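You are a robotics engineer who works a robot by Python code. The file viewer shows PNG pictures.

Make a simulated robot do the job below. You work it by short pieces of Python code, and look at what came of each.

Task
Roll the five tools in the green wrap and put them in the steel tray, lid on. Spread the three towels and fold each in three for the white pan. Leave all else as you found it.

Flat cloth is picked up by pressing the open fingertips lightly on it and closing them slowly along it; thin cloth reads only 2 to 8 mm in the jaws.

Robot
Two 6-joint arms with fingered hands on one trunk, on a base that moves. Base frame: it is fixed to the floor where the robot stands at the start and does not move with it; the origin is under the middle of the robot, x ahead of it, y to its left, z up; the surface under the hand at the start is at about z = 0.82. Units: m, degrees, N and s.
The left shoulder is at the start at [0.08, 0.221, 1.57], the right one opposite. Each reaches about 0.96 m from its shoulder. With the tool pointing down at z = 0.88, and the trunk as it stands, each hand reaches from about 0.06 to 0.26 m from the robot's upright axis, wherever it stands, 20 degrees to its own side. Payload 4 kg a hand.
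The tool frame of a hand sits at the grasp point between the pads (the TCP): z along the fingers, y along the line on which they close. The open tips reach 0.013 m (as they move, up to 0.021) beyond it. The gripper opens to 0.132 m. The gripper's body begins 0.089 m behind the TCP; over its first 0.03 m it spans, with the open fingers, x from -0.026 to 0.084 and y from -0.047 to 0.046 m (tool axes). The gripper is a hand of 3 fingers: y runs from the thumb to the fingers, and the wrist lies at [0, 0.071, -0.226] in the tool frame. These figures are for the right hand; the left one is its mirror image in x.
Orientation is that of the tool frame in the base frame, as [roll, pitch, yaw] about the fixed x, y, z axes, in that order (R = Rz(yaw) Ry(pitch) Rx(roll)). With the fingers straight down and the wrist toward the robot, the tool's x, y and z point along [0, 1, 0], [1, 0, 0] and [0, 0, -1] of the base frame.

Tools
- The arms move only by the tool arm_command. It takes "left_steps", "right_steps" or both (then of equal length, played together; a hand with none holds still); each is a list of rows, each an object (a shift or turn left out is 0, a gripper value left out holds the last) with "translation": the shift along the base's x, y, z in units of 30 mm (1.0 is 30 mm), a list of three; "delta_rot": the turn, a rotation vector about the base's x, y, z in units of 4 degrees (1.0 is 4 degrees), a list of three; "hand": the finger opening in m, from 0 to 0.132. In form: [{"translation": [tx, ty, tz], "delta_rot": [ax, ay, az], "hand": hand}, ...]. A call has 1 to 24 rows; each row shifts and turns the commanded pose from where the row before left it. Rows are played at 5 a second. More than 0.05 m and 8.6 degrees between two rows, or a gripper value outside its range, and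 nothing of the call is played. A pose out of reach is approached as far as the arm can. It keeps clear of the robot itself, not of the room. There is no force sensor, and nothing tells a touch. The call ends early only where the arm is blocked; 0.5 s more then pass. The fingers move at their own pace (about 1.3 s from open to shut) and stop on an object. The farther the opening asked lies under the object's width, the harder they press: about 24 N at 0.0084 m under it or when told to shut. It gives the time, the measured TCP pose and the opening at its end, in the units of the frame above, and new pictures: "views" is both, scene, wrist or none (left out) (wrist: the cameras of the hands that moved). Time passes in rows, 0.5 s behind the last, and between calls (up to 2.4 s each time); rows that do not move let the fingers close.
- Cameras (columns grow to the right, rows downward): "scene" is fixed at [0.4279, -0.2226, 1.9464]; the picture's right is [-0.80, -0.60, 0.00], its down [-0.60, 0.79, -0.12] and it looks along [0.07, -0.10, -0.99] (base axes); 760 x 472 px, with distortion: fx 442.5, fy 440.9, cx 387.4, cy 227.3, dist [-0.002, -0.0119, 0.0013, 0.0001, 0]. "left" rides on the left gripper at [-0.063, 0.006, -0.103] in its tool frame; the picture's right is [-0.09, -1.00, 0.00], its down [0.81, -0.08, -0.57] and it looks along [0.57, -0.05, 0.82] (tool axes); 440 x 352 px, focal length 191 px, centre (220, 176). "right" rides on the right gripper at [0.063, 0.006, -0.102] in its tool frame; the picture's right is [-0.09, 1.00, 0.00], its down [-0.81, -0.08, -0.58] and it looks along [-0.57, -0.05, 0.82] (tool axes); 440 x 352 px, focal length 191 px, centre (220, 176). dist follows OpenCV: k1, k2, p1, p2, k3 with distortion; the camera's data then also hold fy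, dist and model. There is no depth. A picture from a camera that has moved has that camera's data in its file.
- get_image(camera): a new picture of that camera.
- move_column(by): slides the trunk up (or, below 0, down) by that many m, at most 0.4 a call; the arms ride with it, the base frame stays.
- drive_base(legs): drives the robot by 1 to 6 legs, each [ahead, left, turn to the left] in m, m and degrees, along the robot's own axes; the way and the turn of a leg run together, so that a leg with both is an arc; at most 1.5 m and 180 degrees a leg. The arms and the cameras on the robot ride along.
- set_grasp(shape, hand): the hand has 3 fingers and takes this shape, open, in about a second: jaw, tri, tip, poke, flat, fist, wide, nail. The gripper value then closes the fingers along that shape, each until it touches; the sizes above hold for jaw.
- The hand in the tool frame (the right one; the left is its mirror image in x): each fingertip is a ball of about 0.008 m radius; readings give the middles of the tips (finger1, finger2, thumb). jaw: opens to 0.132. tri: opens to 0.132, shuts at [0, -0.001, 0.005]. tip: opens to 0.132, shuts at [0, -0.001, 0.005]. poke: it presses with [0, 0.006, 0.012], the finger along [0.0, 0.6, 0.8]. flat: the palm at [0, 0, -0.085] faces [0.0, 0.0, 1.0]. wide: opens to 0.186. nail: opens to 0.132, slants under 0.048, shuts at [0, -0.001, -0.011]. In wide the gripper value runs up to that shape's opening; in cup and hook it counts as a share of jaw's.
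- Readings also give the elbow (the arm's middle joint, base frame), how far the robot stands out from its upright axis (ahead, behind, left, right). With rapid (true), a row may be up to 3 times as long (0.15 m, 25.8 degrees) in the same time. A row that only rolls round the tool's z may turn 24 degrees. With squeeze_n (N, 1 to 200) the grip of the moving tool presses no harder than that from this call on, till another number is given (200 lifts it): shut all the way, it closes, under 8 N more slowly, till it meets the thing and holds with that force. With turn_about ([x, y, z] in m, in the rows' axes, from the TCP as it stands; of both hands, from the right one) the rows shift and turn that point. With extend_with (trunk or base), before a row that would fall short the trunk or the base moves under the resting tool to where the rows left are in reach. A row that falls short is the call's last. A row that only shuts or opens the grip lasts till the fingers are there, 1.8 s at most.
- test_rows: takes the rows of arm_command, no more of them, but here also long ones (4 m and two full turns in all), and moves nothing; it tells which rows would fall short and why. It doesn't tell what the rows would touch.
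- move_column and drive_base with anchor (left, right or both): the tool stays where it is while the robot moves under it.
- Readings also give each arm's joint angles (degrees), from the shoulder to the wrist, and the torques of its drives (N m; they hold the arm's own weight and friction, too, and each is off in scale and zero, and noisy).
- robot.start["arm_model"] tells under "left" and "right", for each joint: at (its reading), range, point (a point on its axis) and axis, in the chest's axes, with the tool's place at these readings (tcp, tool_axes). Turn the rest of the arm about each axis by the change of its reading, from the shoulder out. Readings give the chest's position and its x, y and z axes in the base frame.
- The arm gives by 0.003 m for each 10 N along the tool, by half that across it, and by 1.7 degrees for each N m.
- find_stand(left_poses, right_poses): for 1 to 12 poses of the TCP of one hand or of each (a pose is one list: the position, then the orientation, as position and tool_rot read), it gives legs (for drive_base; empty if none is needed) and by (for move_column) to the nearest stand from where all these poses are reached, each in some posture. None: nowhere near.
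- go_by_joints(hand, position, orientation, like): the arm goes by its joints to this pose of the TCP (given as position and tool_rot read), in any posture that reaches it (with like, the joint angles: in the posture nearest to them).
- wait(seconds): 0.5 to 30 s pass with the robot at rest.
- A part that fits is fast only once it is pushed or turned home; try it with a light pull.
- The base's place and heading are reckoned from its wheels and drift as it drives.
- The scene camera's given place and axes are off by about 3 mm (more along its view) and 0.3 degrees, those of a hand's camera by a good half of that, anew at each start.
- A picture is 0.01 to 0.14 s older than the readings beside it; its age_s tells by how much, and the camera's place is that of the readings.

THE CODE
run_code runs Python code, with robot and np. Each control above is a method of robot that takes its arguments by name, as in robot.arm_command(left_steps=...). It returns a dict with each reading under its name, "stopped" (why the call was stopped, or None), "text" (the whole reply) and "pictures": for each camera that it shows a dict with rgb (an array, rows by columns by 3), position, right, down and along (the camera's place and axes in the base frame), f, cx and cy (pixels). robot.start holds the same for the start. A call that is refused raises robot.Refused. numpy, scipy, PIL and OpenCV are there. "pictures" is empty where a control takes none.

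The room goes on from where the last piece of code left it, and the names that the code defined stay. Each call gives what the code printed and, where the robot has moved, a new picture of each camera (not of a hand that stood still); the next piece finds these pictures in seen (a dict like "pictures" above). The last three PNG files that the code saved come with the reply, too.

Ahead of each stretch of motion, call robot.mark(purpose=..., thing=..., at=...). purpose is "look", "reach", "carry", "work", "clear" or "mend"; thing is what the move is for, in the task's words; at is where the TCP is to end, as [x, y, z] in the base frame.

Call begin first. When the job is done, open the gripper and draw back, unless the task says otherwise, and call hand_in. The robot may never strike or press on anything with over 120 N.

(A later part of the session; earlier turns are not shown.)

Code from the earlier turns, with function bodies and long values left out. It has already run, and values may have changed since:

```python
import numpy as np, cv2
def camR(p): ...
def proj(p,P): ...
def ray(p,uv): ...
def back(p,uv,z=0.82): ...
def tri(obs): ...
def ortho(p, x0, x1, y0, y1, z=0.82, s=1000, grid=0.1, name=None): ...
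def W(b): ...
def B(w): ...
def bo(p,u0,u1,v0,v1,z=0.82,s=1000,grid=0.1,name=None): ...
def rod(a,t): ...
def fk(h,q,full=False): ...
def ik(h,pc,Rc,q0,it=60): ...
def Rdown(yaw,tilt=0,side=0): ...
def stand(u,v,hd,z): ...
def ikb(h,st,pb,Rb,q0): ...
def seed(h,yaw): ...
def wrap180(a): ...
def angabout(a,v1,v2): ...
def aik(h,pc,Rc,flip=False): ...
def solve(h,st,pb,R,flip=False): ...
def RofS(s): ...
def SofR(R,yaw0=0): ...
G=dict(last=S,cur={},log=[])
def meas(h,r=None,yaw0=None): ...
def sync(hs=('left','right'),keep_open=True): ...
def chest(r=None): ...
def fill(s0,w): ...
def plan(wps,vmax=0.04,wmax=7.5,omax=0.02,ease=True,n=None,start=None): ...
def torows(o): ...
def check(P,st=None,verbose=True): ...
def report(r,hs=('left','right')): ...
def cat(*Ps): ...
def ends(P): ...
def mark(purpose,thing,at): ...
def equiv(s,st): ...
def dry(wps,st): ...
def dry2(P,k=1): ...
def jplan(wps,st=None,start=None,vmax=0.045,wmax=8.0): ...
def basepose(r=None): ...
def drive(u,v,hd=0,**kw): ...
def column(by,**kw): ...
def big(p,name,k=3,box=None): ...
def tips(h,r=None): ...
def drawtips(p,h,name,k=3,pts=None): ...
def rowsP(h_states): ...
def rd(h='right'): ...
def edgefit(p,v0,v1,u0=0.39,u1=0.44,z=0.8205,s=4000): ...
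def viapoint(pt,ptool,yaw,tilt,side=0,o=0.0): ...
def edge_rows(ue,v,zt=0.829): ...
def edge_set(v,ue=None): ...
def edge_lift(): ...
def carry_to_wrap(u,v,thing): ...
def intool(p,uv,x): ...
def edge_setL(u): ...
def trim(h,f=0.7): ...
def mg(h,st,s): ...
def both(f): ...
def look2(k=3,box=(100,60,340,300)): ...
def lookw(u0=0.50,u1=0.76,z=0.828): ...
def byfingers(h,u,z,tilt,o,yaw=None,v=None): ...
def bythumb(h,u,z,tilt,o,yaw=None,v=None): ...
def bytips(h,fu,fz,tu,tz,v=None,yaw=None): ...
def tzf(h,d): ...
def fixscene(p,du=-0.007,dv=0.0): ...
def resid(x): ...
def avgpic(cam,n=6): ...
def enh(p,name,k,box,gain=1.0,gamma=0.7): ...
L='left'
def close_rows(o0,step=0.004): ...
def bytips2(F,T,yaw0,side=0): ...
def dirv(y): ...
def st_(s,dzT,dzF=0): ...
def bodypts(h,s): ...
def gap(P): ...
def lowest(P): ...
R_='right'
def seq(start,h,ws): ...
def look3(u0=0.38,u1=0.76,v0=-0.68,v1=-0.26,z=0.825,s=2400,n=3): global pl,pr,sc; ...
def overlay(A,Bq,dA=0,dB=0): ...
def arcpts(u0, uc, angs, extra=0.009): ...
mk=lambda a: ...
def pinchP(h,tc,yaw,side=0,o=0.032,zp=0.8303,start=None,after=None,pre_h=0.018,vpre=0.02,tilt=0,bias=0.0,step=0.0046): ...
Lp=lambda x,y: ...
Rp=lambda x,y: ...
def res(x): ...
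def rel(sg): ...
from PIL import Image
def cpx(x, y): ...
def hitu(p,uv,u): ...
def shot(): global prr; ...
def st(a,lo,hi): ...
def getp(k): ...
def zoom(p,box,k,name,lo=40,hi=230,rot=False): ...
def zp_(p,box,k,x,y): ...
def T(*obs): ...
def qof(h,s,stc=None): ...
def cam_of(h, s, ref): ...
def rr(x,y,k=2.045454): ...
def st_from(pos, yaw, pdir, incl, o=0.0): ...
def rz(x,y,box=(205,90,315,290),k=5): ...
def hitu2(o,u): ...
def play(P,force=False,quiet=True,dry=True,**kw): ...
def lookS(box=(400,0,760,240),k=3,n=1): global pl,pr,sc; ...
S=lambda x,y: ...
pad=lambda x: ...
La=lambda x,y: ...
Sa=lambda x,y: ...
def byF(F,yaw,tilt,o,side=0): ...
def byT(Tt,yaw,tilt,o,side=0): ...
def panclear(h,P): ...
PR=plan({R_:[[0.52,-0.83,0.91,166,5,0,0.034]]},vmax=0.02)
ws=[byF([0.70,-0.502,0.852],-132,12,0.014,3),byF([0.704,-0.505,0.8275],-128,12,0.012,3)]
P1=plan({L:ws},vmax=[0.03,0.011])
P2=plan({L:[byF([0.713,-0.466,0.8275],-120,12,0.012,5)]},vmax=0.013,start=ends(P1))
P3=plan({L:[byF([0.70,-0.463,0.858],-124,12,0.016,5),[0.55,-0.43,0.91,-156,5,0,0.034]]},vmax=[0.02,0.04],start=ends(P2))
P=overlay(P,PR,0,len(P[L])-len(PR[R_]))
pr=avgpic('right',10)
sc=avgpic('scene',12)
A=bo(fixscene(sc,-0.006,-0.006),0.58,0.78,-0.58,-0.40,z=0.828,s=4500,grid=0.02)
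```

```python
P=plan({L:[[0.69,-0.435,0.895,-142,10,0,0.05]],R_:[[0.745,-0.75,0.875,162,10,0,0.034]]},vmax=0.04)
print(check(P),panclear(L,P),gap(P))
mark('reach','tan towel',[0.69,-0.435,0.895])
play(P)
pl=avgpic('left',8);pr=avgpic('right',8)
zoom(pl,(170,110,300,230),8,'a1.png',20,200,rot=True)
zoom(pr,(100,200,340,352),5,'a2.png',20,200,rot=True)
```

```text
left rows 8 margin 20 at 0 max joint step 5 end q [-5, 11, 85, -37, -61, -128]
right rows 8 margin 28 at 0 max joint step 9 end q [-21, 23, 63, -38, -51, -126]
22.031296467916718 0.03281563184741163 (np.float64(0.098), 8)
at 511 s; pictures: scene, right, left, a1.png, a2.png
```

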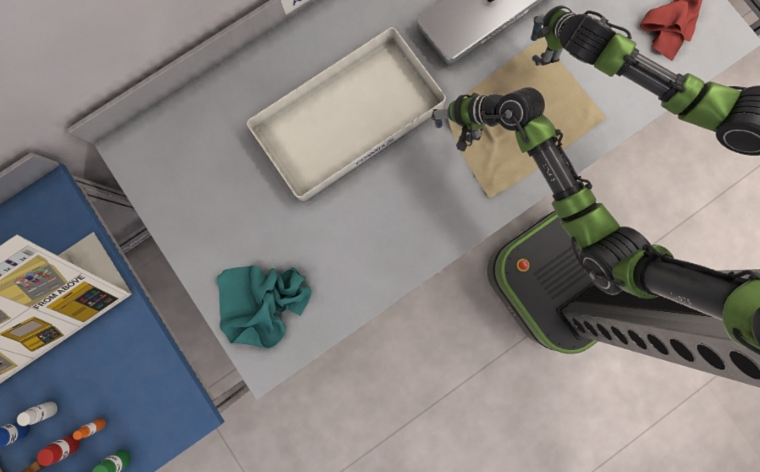

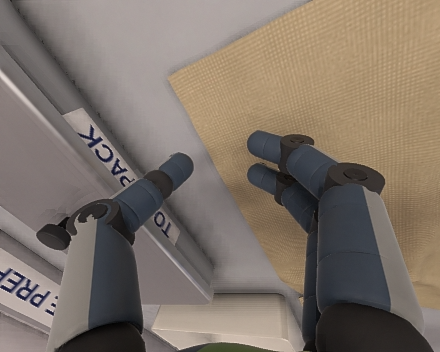

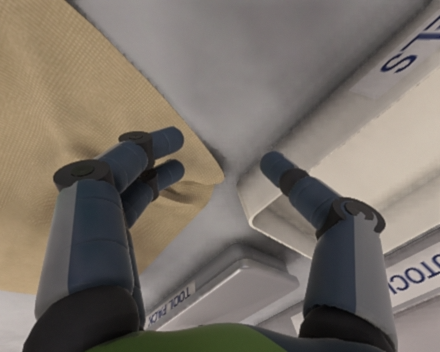

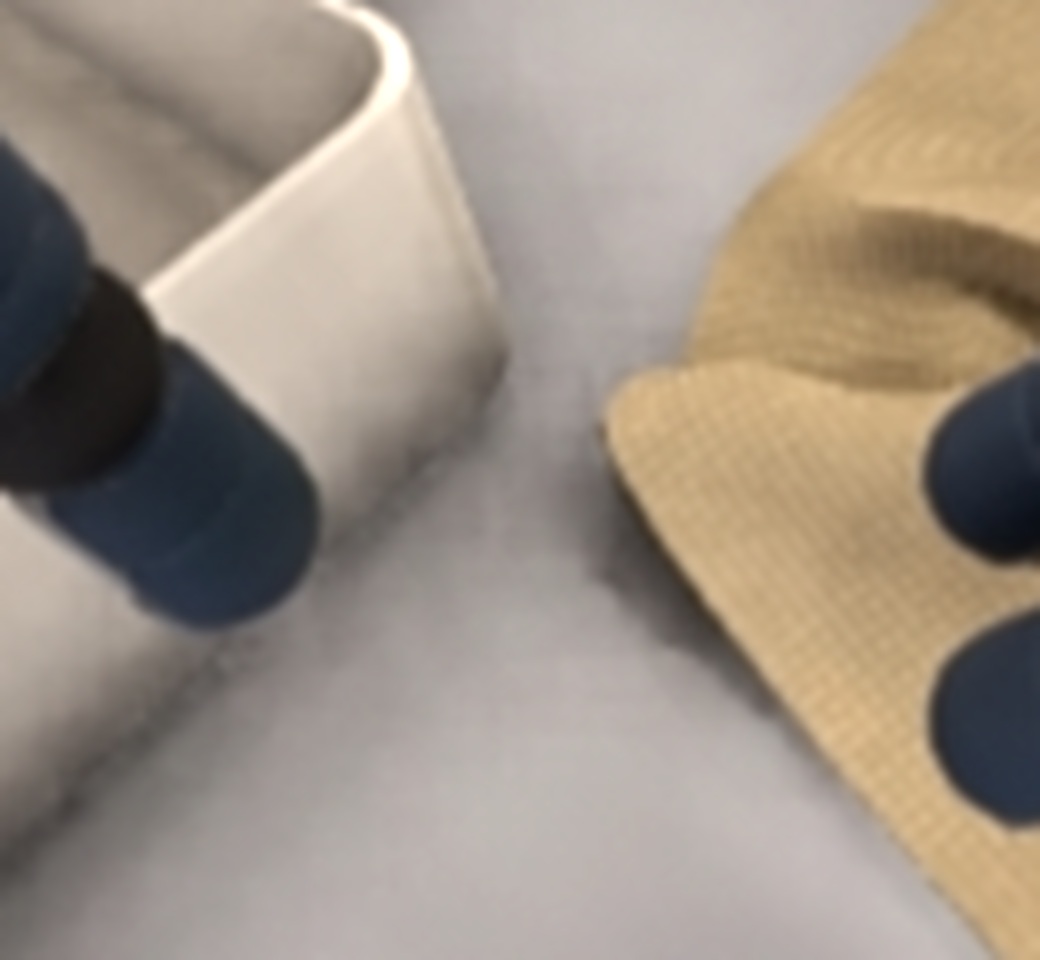

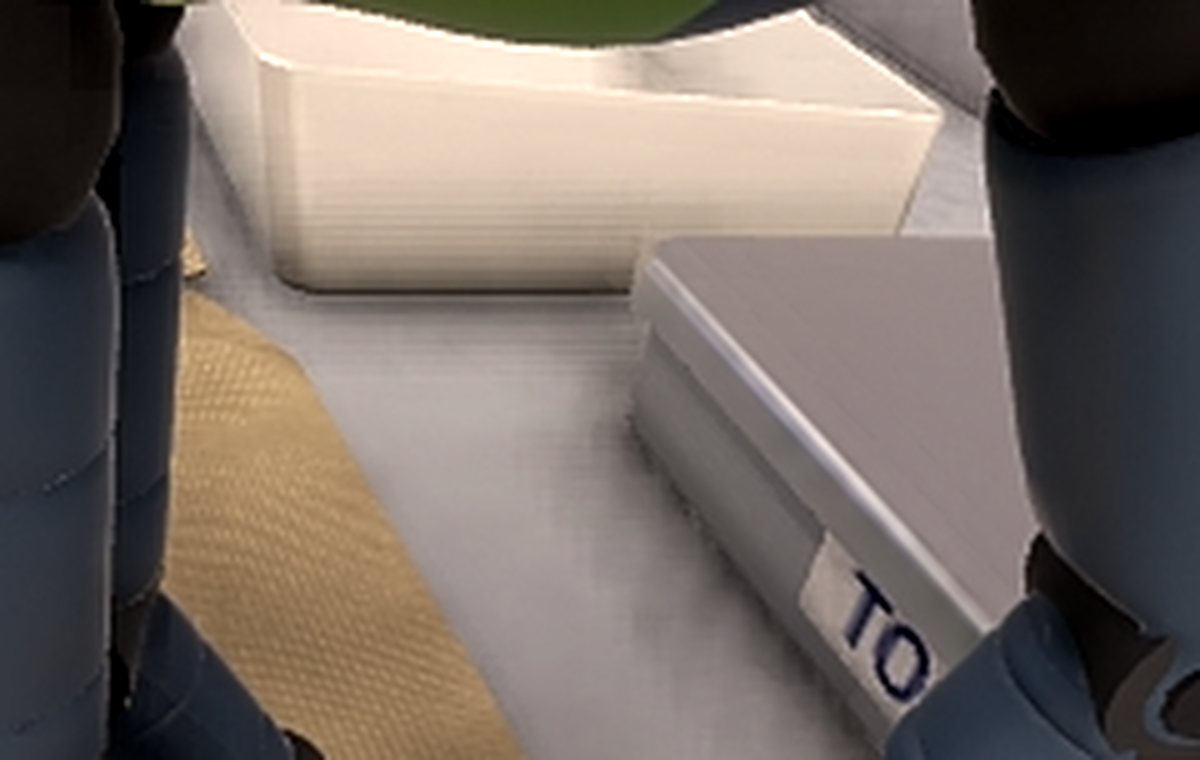

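```python
La=lambda x,y:(pl,[300-(x+0.5)/8-0.5,230-(y+0.5)/8-0.5])
print('tip',[np.round(B(back(*La(605,430),z)),3) for z in(0.83,0.84)],'pan corner bottom',np.round(B(back(*La(505,370),0.822)),3),'wall',np.round(B(back(*La(100,790),0.822)),3),'rim',np.round(B(back(*La(160,295),0.883)),3))
ws=[byT([0.725,-0.466,0.862],-104,-14,0.022,9),byT([0.729,-0.467,0.829],-100,-18,0.02,9)]
P1=plan({L:ws},vmax=[0.03,0.012])
P2=plan({L:[byT([0.733,-0.42,0.828],-100,-18,0.02,9)]},vmax=0.009,start=ends(P1))
P3=plan({L:[byT([0.722,-0.42,0.862],-104,-14,0.02,9),[0.66,-0.41,0.90,-130,2,4,0.03]]},vmax=[0.02,0.04],start=ends(P2))
PL=cat(P1,P2,P3)
Q1=plan({R_:[byF([0.752,-0.765,0.845],162,10,0.03),byF([0.752,-0.765,0.8262],162,10,0.03)]},vmax=[0.02,0.01])
n1=len(P1[L])-len(Q1[R_]); hold=len(P2[L])
Q2={R_:np.repeat(Q1[R_][-1:],hold,0)}
Q3=plan({R_:[byF([0.75,-0.768,0.86],162,10,0.03),[0.70,-0.79,0.90,163,8,0,0.034]]},vmax=[0.02,0.03],start=ends(Q1))
P=overlay(PL,cat(Q1,Q2,Q3),0,max(0,n1))
print(check(P),panclear(L,P),gap(P),n1); print(dry2(P))
```

```text
tip [array([ 0.738, -0.465,  0.83 ]), array([ 0.731, -0.461,  0.84 ])] pan corner bottom [ 0.763 -0.467  0.822] wall [ 0.757 -0.387  0.822] rim [ 0.755 -0.427  0.883]
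left rows 27 margin 36 at 7 max joint step 7 end q [0, 9, 90, -31, -70, -125]
right rows 27 margin 34 at 25 max joint step 9 end q [-18, 14, 82, -30, -57, -138]
33.72689531949436 0.009351153998798498 (np.float64(0.091), 2) 7
every row is in reach
at 511 s; pictures: scene
```

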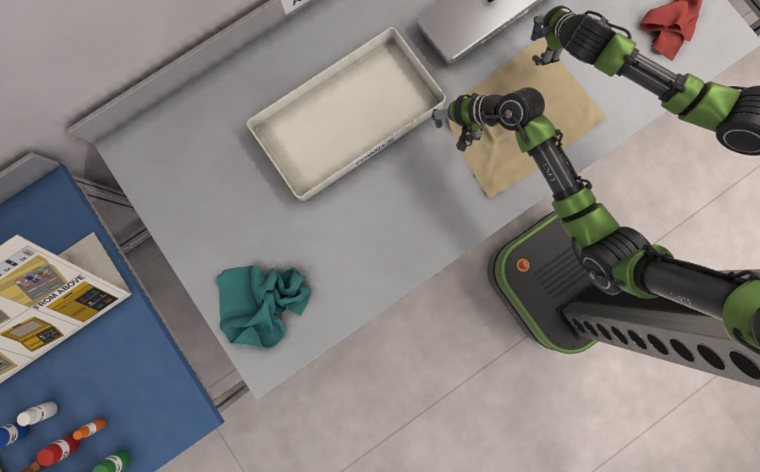

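```python
ws=[byT([0.723,-0.466,0.862],-104,-14,0.022,9),byT([0.727,-0.467,0.829],-100,-18,0.02,9)]
P1=plan({L:ws},vmax=[0.03,0.012])
P2=plan({L:[byT([0.731,-0.42,0.828],-100,-18,0.02,9)]},vmax=0.009,start=ends(P1))
P3=plan({L:[byT([0.718,-0.42,0.865],-108,-10,0.026,8)]},vmax=[0.02],start=ends(P2))
P=overlay(cat(P1,P2,P3),Q1,0,max(0,len(P1[L])-len(Q1[R_])-1))
mark('work','tan towel',list(P2[L][-1][:3]))
play(P)
pl=avgpic('left',6);pr=avgpic('right',6);sc=avgpic('scene',6)
zoom(pl,(100,40,360,260),4,'a1.png',20,200,rot=True)
A=bo(fixscene(sc,-0.006,-0.006),0.46,0.80,-0.84,-0.38,z=0.824,s=2400,grid=0.02); Image.fromarray(A).save('a2.png')
```

```text
at 516 s; pictures: scene, right, left, a1.png, a2.png
```

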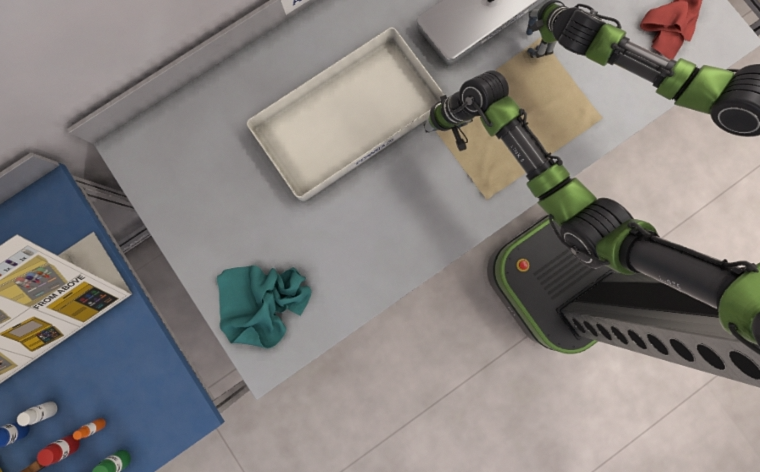

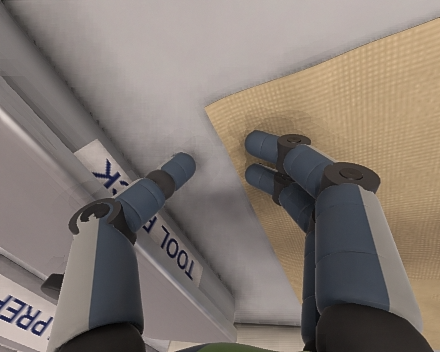

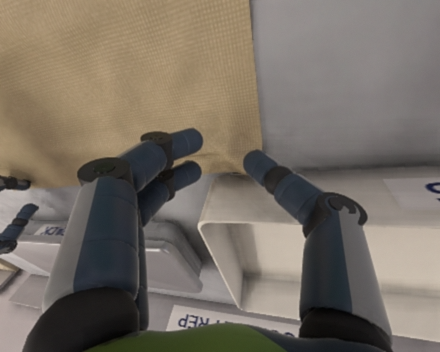

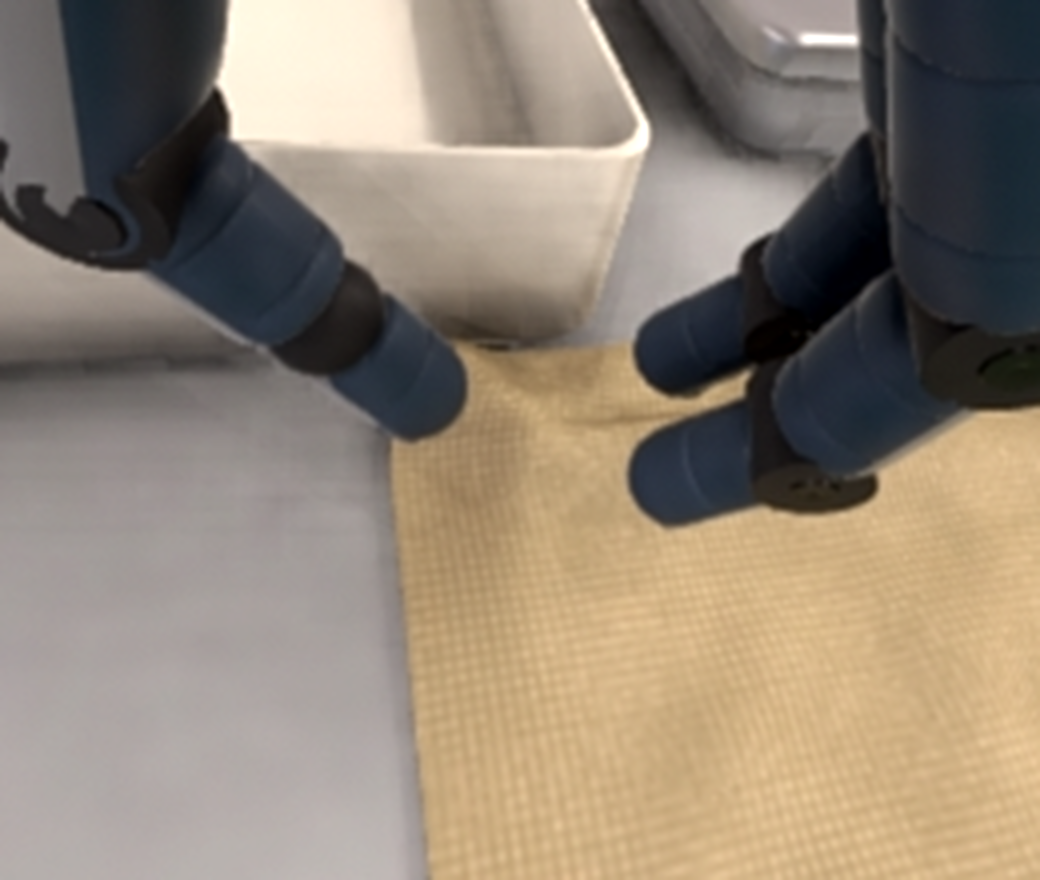

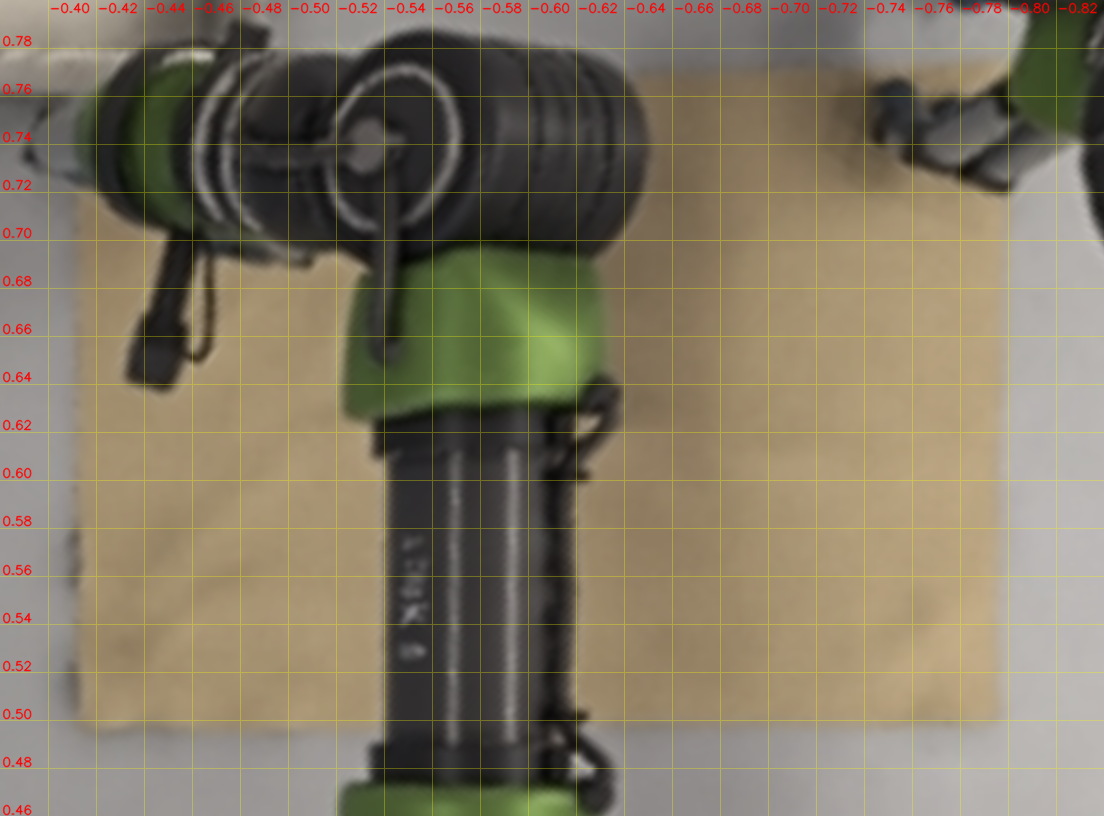

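```python
mark('reach','tan towel',[0.52,-0.43,0.872])
P=plan({L:[[0.68,-0.432,0.885,-120,-2,6,0.028],[0.525,-0.425,0.875,-158,2,0,0.028]],R_:[[0.765,-0.775,0.872,163,8,0,0.028],[0.525,-0.785,0.875,164,2,0,0.028]]},vmax=[0.02,0.04])
print(check(P),gap(P),panclear(L,P))
play(P)
look3(0.42,0.82,-0.86,-0.36,0.823,2200,4)
Image.fromarray(np.hstack([bo(pl,0.46,0.58,-0.50,-0.38,z=0.823,s=6000,grid=0.01),bo(pr,0.46,0.58,-0.84,-0.72,z=0.823,s=6000,grid=0.01)])).save('a1.png')
```

```text
left rows 11 margin 17 at 11 max joint step 6 end q [1, -13, 110, -17, -58, -155]
right rows 11 margin 34 at 8 max joint step 7 end q [-25, -8, 106, -29, -66, -135]
17.17092093188421 (np.float64(0.154), 2) 0.02628087045638428
at 519 s; pictures: scene, right, left, lr.png, o0.png, a1.png
```

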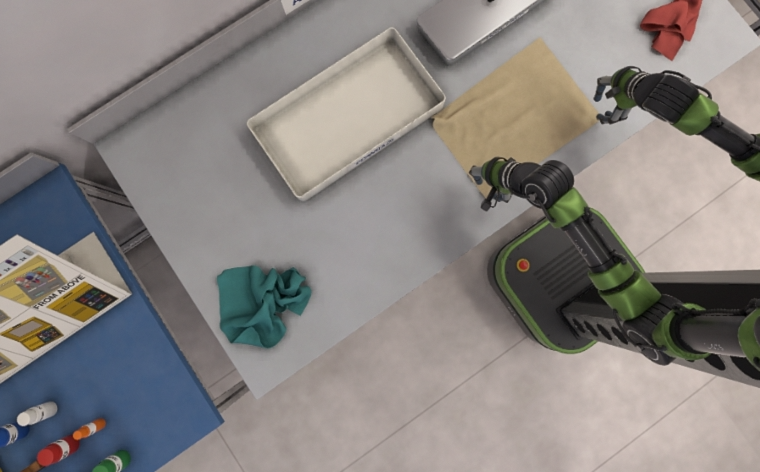

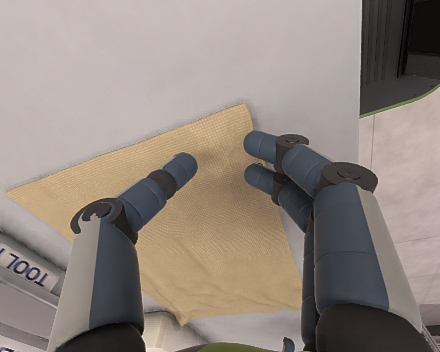

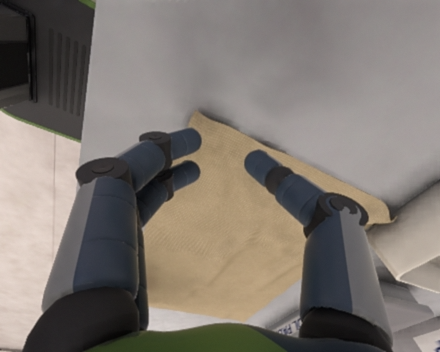

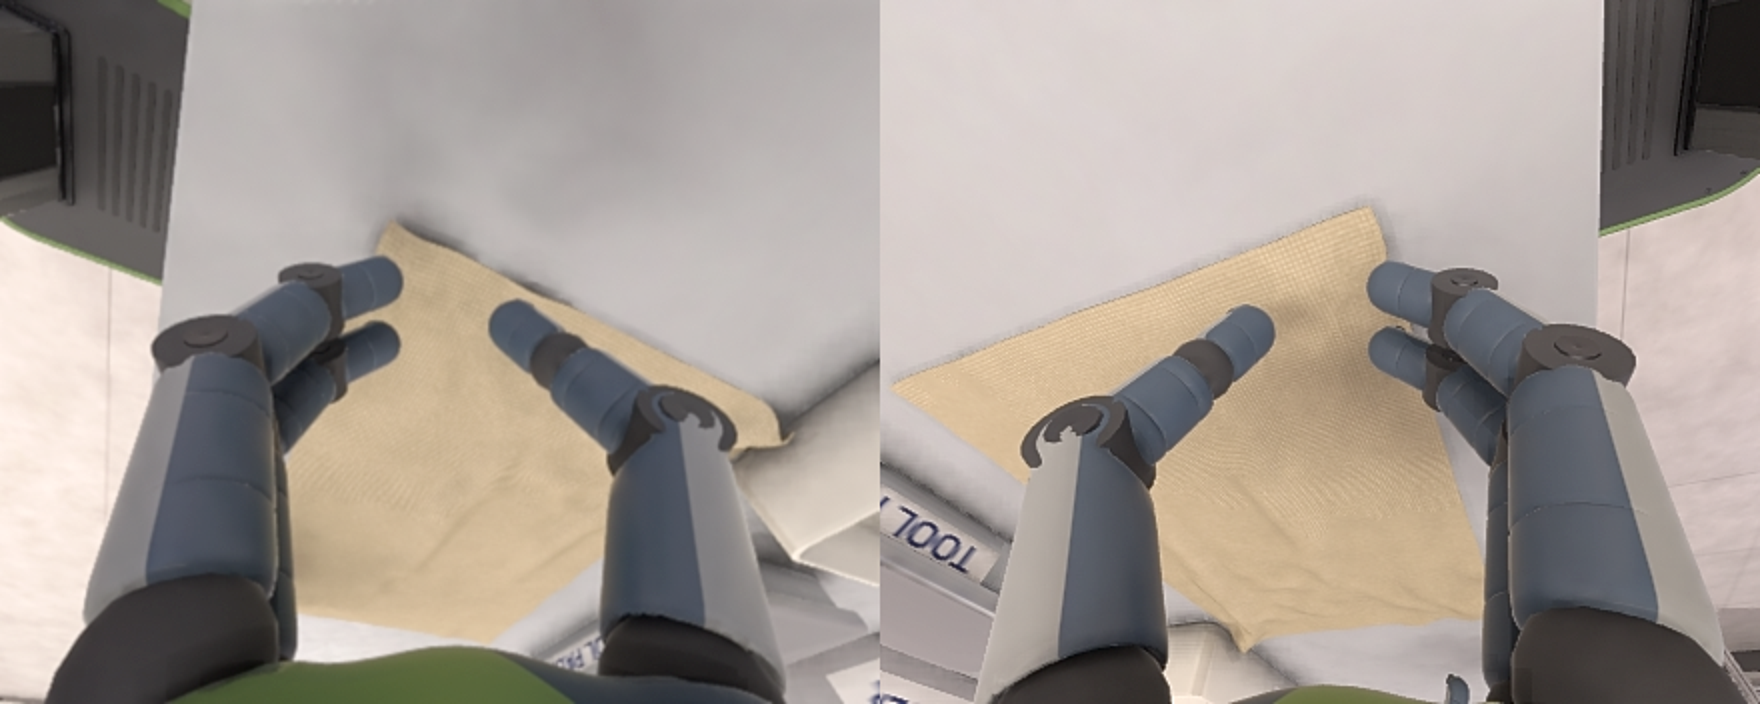

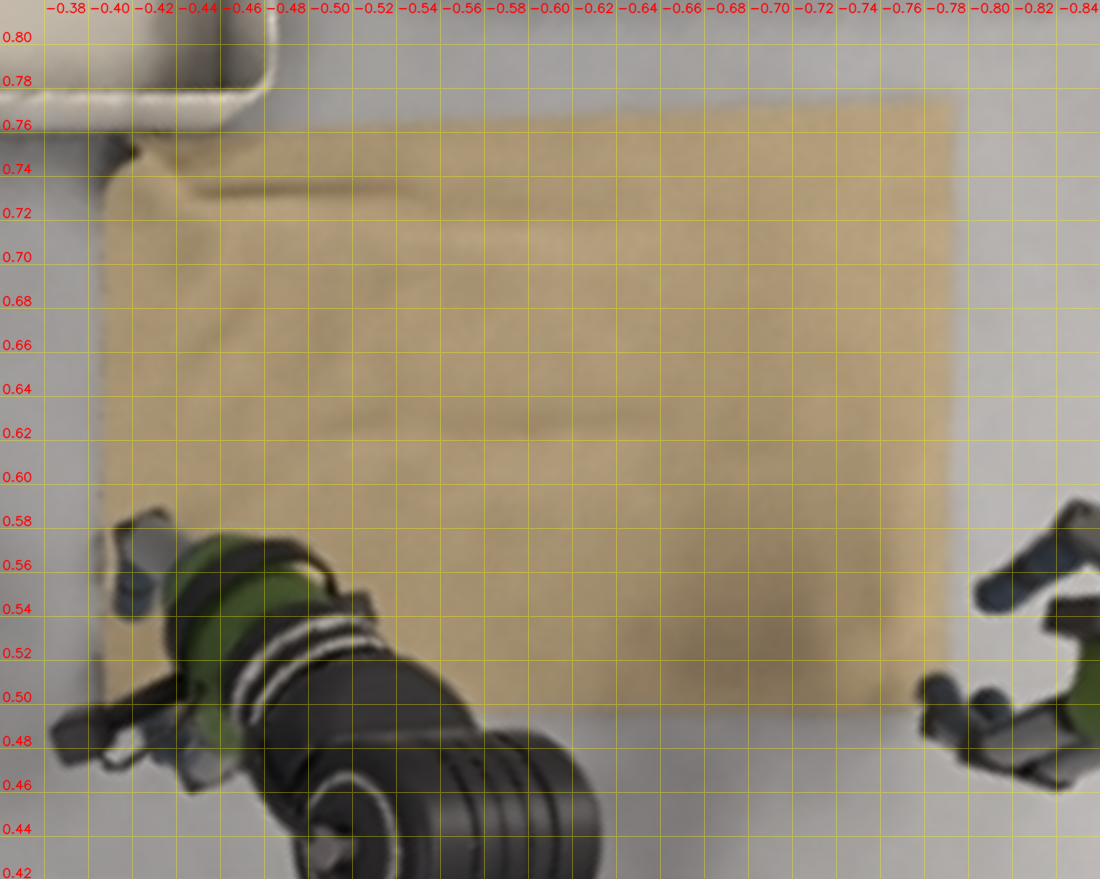

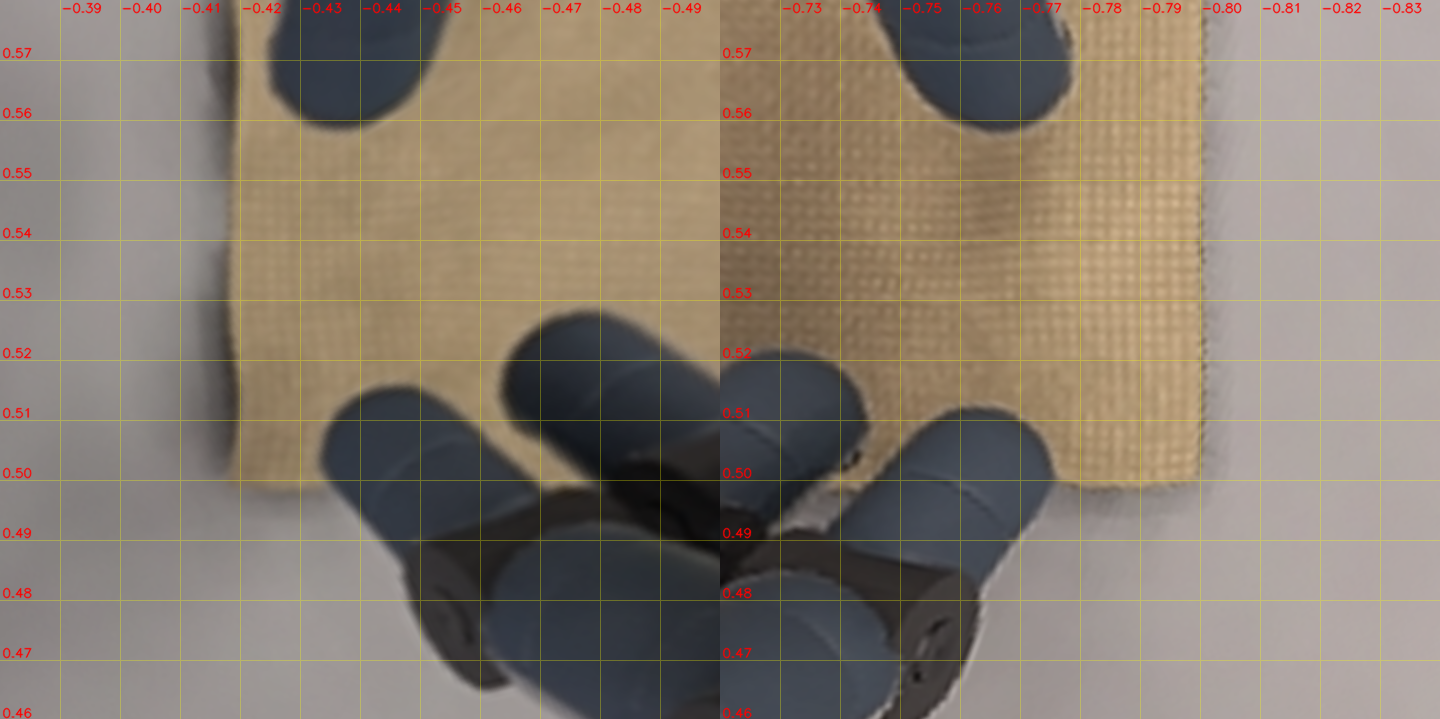

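```python
def pinch2(spec,o=0.028,zp=0.8305,step=0.0046,bias=1.0,after=None,vpre=0.02):
    Ps=[]
    for h,(tc,yaw) in spec.items():
        Ps.append(pinchP(h,tc,yaw,o=o,zp=zp,bias=bias,step=step,vpre=vpre))
    n=[len(next(iter(p.values()))) for p in Ps]; N=max(n)
    P=overlay(Ps[0],Ps[1],N-n[0],N-n[1])
    if after: P=cat(P,plan(after,vmax=0.016,start=ends(P)))
    return P
P=pinch2({L:((0.5235,-0.4395),-158),R_:((0.5235,-0.780),164)},after={L:[dict(u=0.50,z=0.838),dict(u=0.476,z=0.843)],R_:[dict(u=0.50,z=0.838),dict(u=0.476,z=0.843)]})
print(check(P),gap(P),ends(P))
mark('work','tan towel',[0.476,-0.775,0.843])
play(P,squeeze_n=24)
print(meas(L),meas(R_))
look3(0.42,0.82,-0.86,-0.36,0.823,2200,2)
```

```text
left rows 17 margin 17 at 0 max joint step 3 end q [-2, -19, 109, -19, -55, -149]
right rows 17 margin 37 at 0 max joint step 3 end q [-30, -13, 105, -30, -65, -128]
18.416490218559858 (np.float64(0.165), 16) {'left': array([   0.476     ,   -0.44474449,    0.843     , -158.        ,    0.        ,    0.        ,    0.        ]), 'right': array([  0.476     ,  -0.77614108,   0.843     , 164.        ,   0.        ,   0.        ,   0.        ])}
[   0.47469177   -0.44547423    0.8446     -158.2093493     0.            0.2           0.0097    ] [  0.47739504  -0.77563055   0.844      163.79030163   0.1999997   -0.10000061   0.0107    ]
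at 525 s; pictures: scene, right, left, lr.png, o0.png
```

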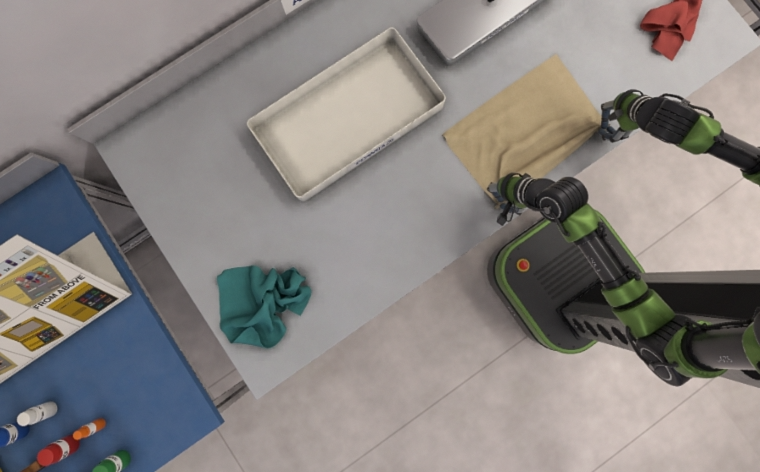

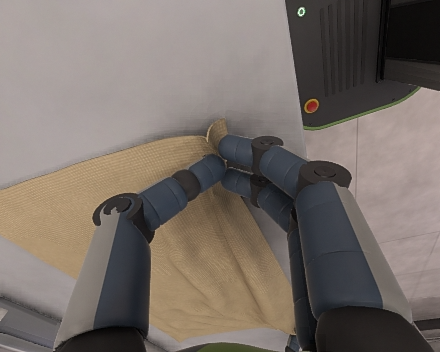

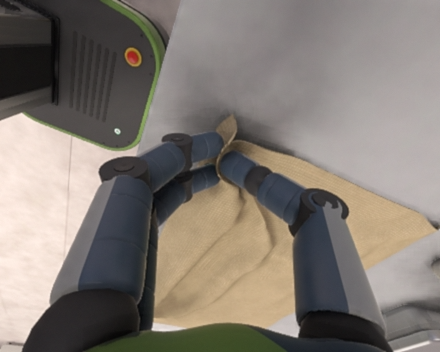

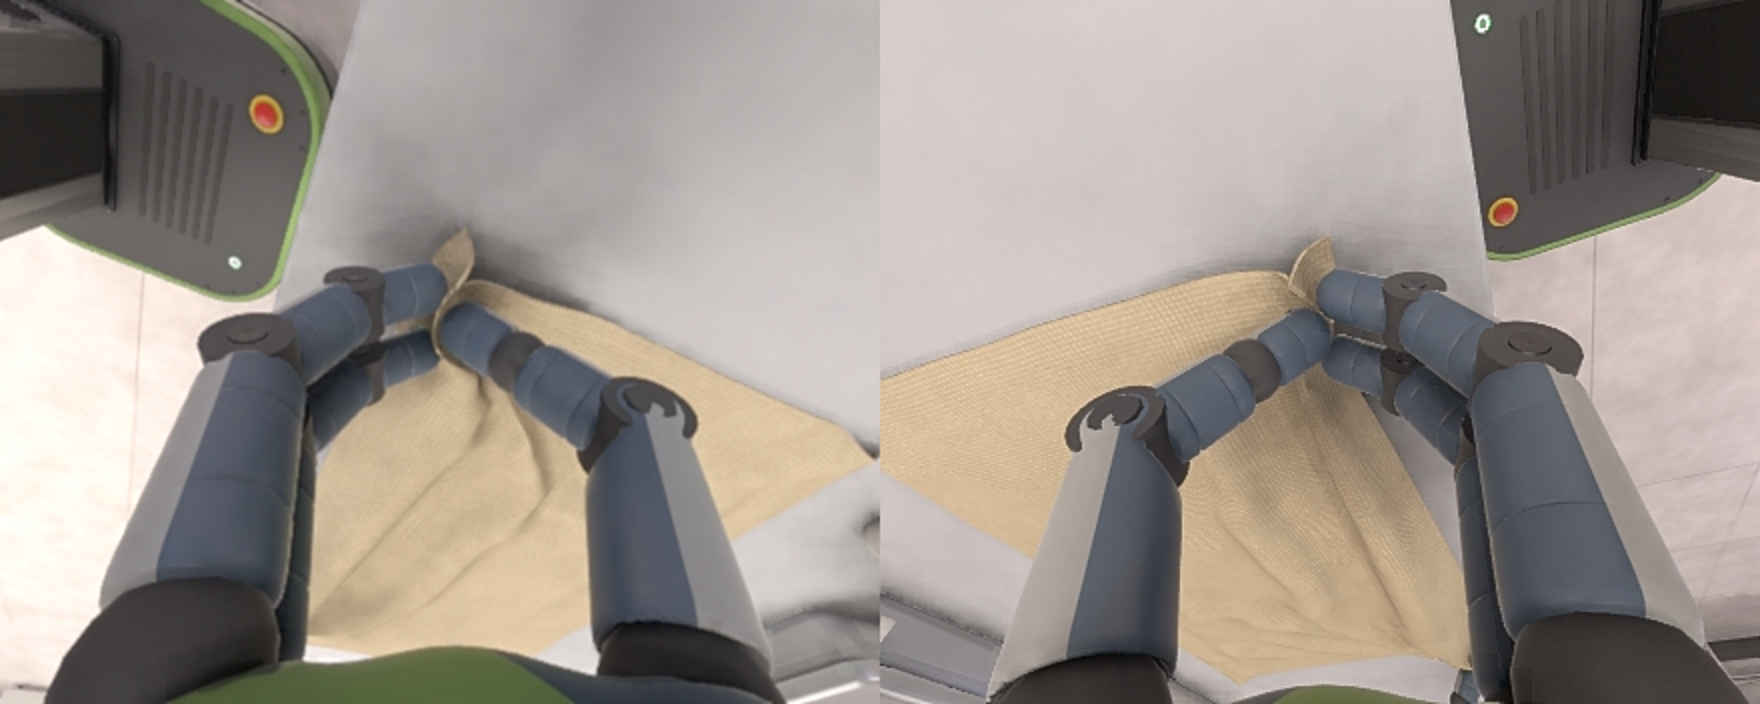

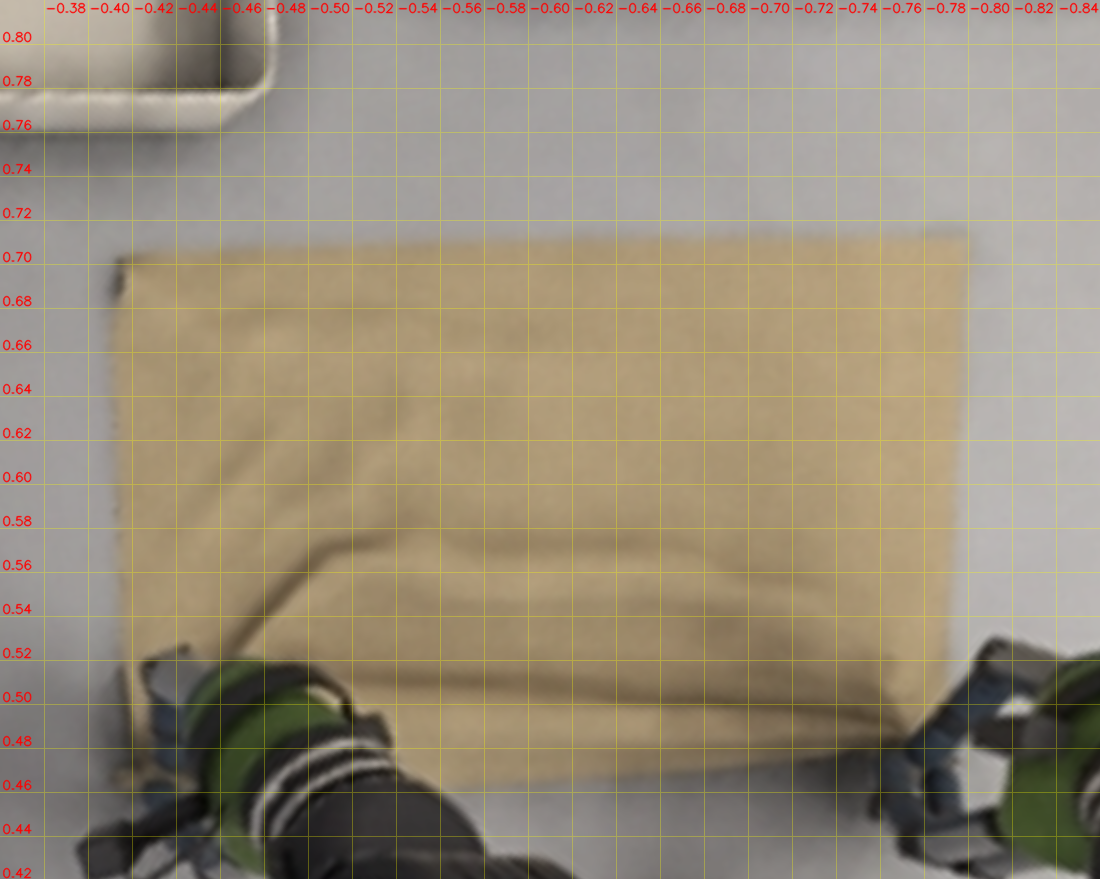

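```python
def arc(h,u1,z1,ztop,tilt1,v1=None,n=4,s0=None):
    s=(G['cur'][h] if s0 is None else s0); ws=[]
    for i in range(1,n+1):
        a=np.pi*i/n; f=(1-np.cos(a))/2
        ws.append(dict(u=s[0]+(u1-s[0])*f,v=s[1] if v1 is None else s[1]+(v1-s[1])*f,z=s[2]+(z1-s[2])*f+(ztop-(s[2]+z1)/2)*np.sin(a),tilt=s[4]+(tilt1-s[4])*i/n))
    return ws
P=plan({L:arc(L,0.562,0.848,0.884,-14),R_:arc(R_,0.577,0.848,0.884,-14)},vmax=0.014)
print(check(P))
mark('work','tan towel',[0.577,-0.776,0.848])
play(P)
look3(0.42,0.82,-0.86,-0.36,0.823,2200,2)
```

```text
left rows 11 margin 14 at 11 max joint step 4 end q [2, 2, 92, -10, -70, -158]
right rows 11 margin 27 at 11 max joint step 4 end q [-18, 8, 85, -15, -71, -145]
13.985112198414186
at 528 s; pictures: scene, right, left, lr.png, o0.png
```

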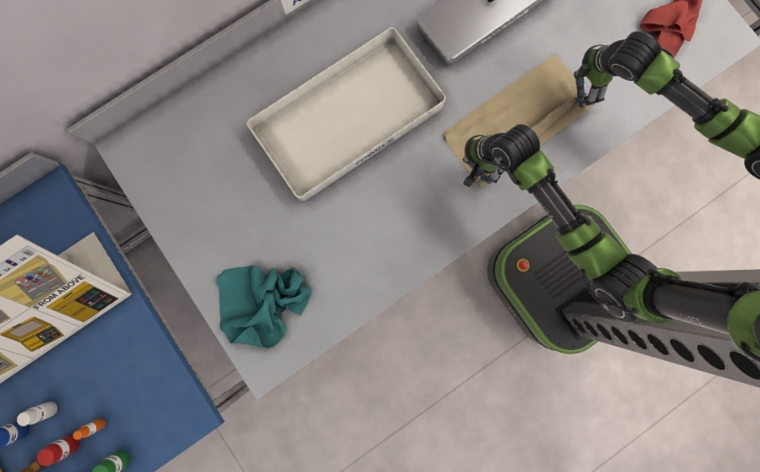

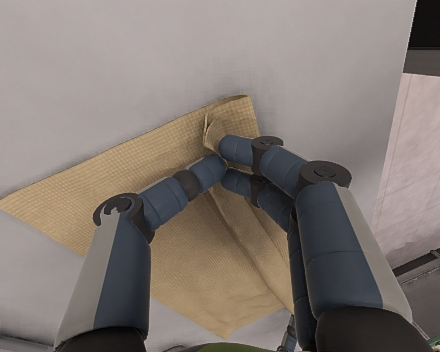

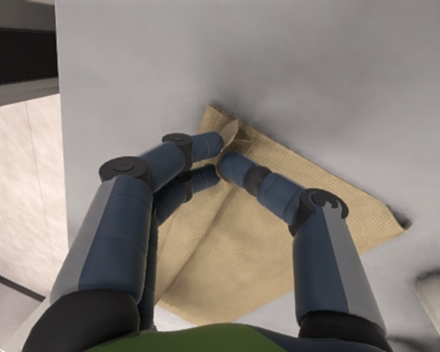

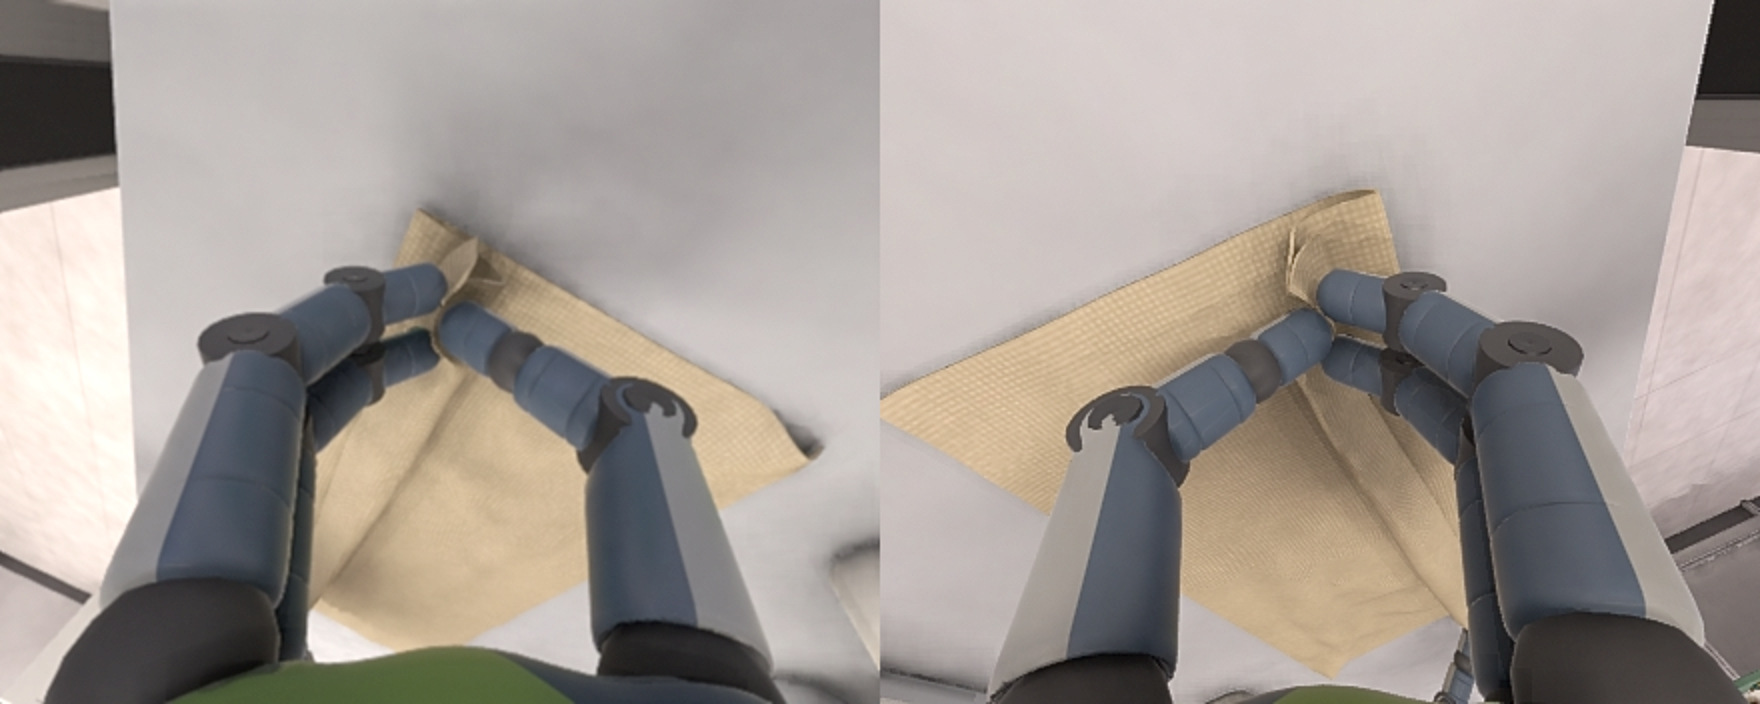

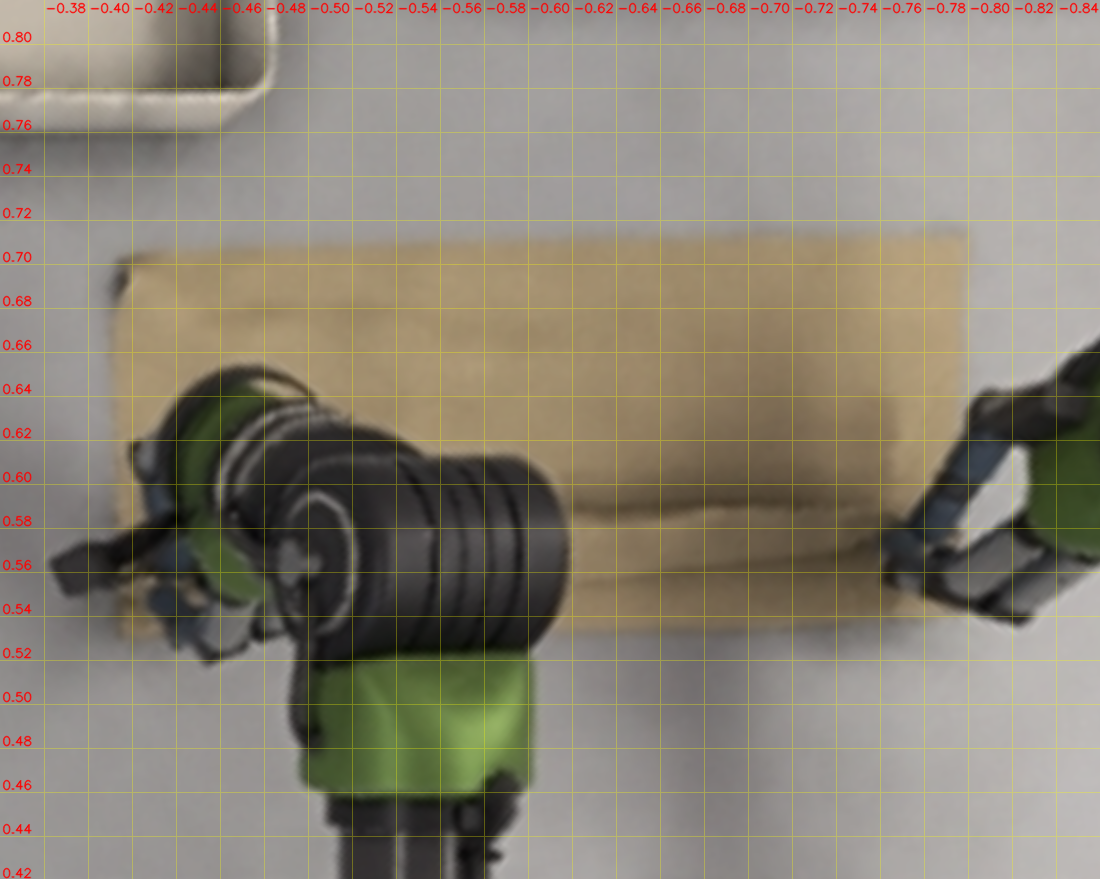

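```python
def rel(h,du,z,tilt,o):
    s=G['cur'][h]; return dict(u=s[0]+du,z=z,tilt=tilt,o=o)
ws={h:[rel(h,0.004,0.848,-10,0.012),rel(h,0.014,0.848,-3,0.026),rel(h,0.05,0.848,4,0.028),rel(h,0.085,0.872,4,0.028)] for h in(L,R_)}
ws[L].append(dict(u=0.675,v=-0.432,z=0.88,tilt=4,yaw=-158));ws[R_].append(dict(u=0.685,v=-0.795,z=0.88,tilt=4,yaw=160))
P=plan(ws,vmax=[0.01,0.01,0.016,0.025,0.03],omax=0.012)
print(check(P),panclear(L,P))
mark('work','tan towel',[0.685,-0.795,0.88])
play(P)
look3(0.42,0.82,-0.86,-0.36,0.823,2200,3)
```

```text
left rows 9 margin 14 at 0 max joint step 5 end q [0, 9, 86, -19, -55, -152]
right rows 9 margin 27 at 0 max joint step 5 end q [-17, 14, 79, -29, -59, -136]
14.560313807775117 0.04332167109187793
at 530 s; pictures: scene, right, left, lr.png, o0.png
```

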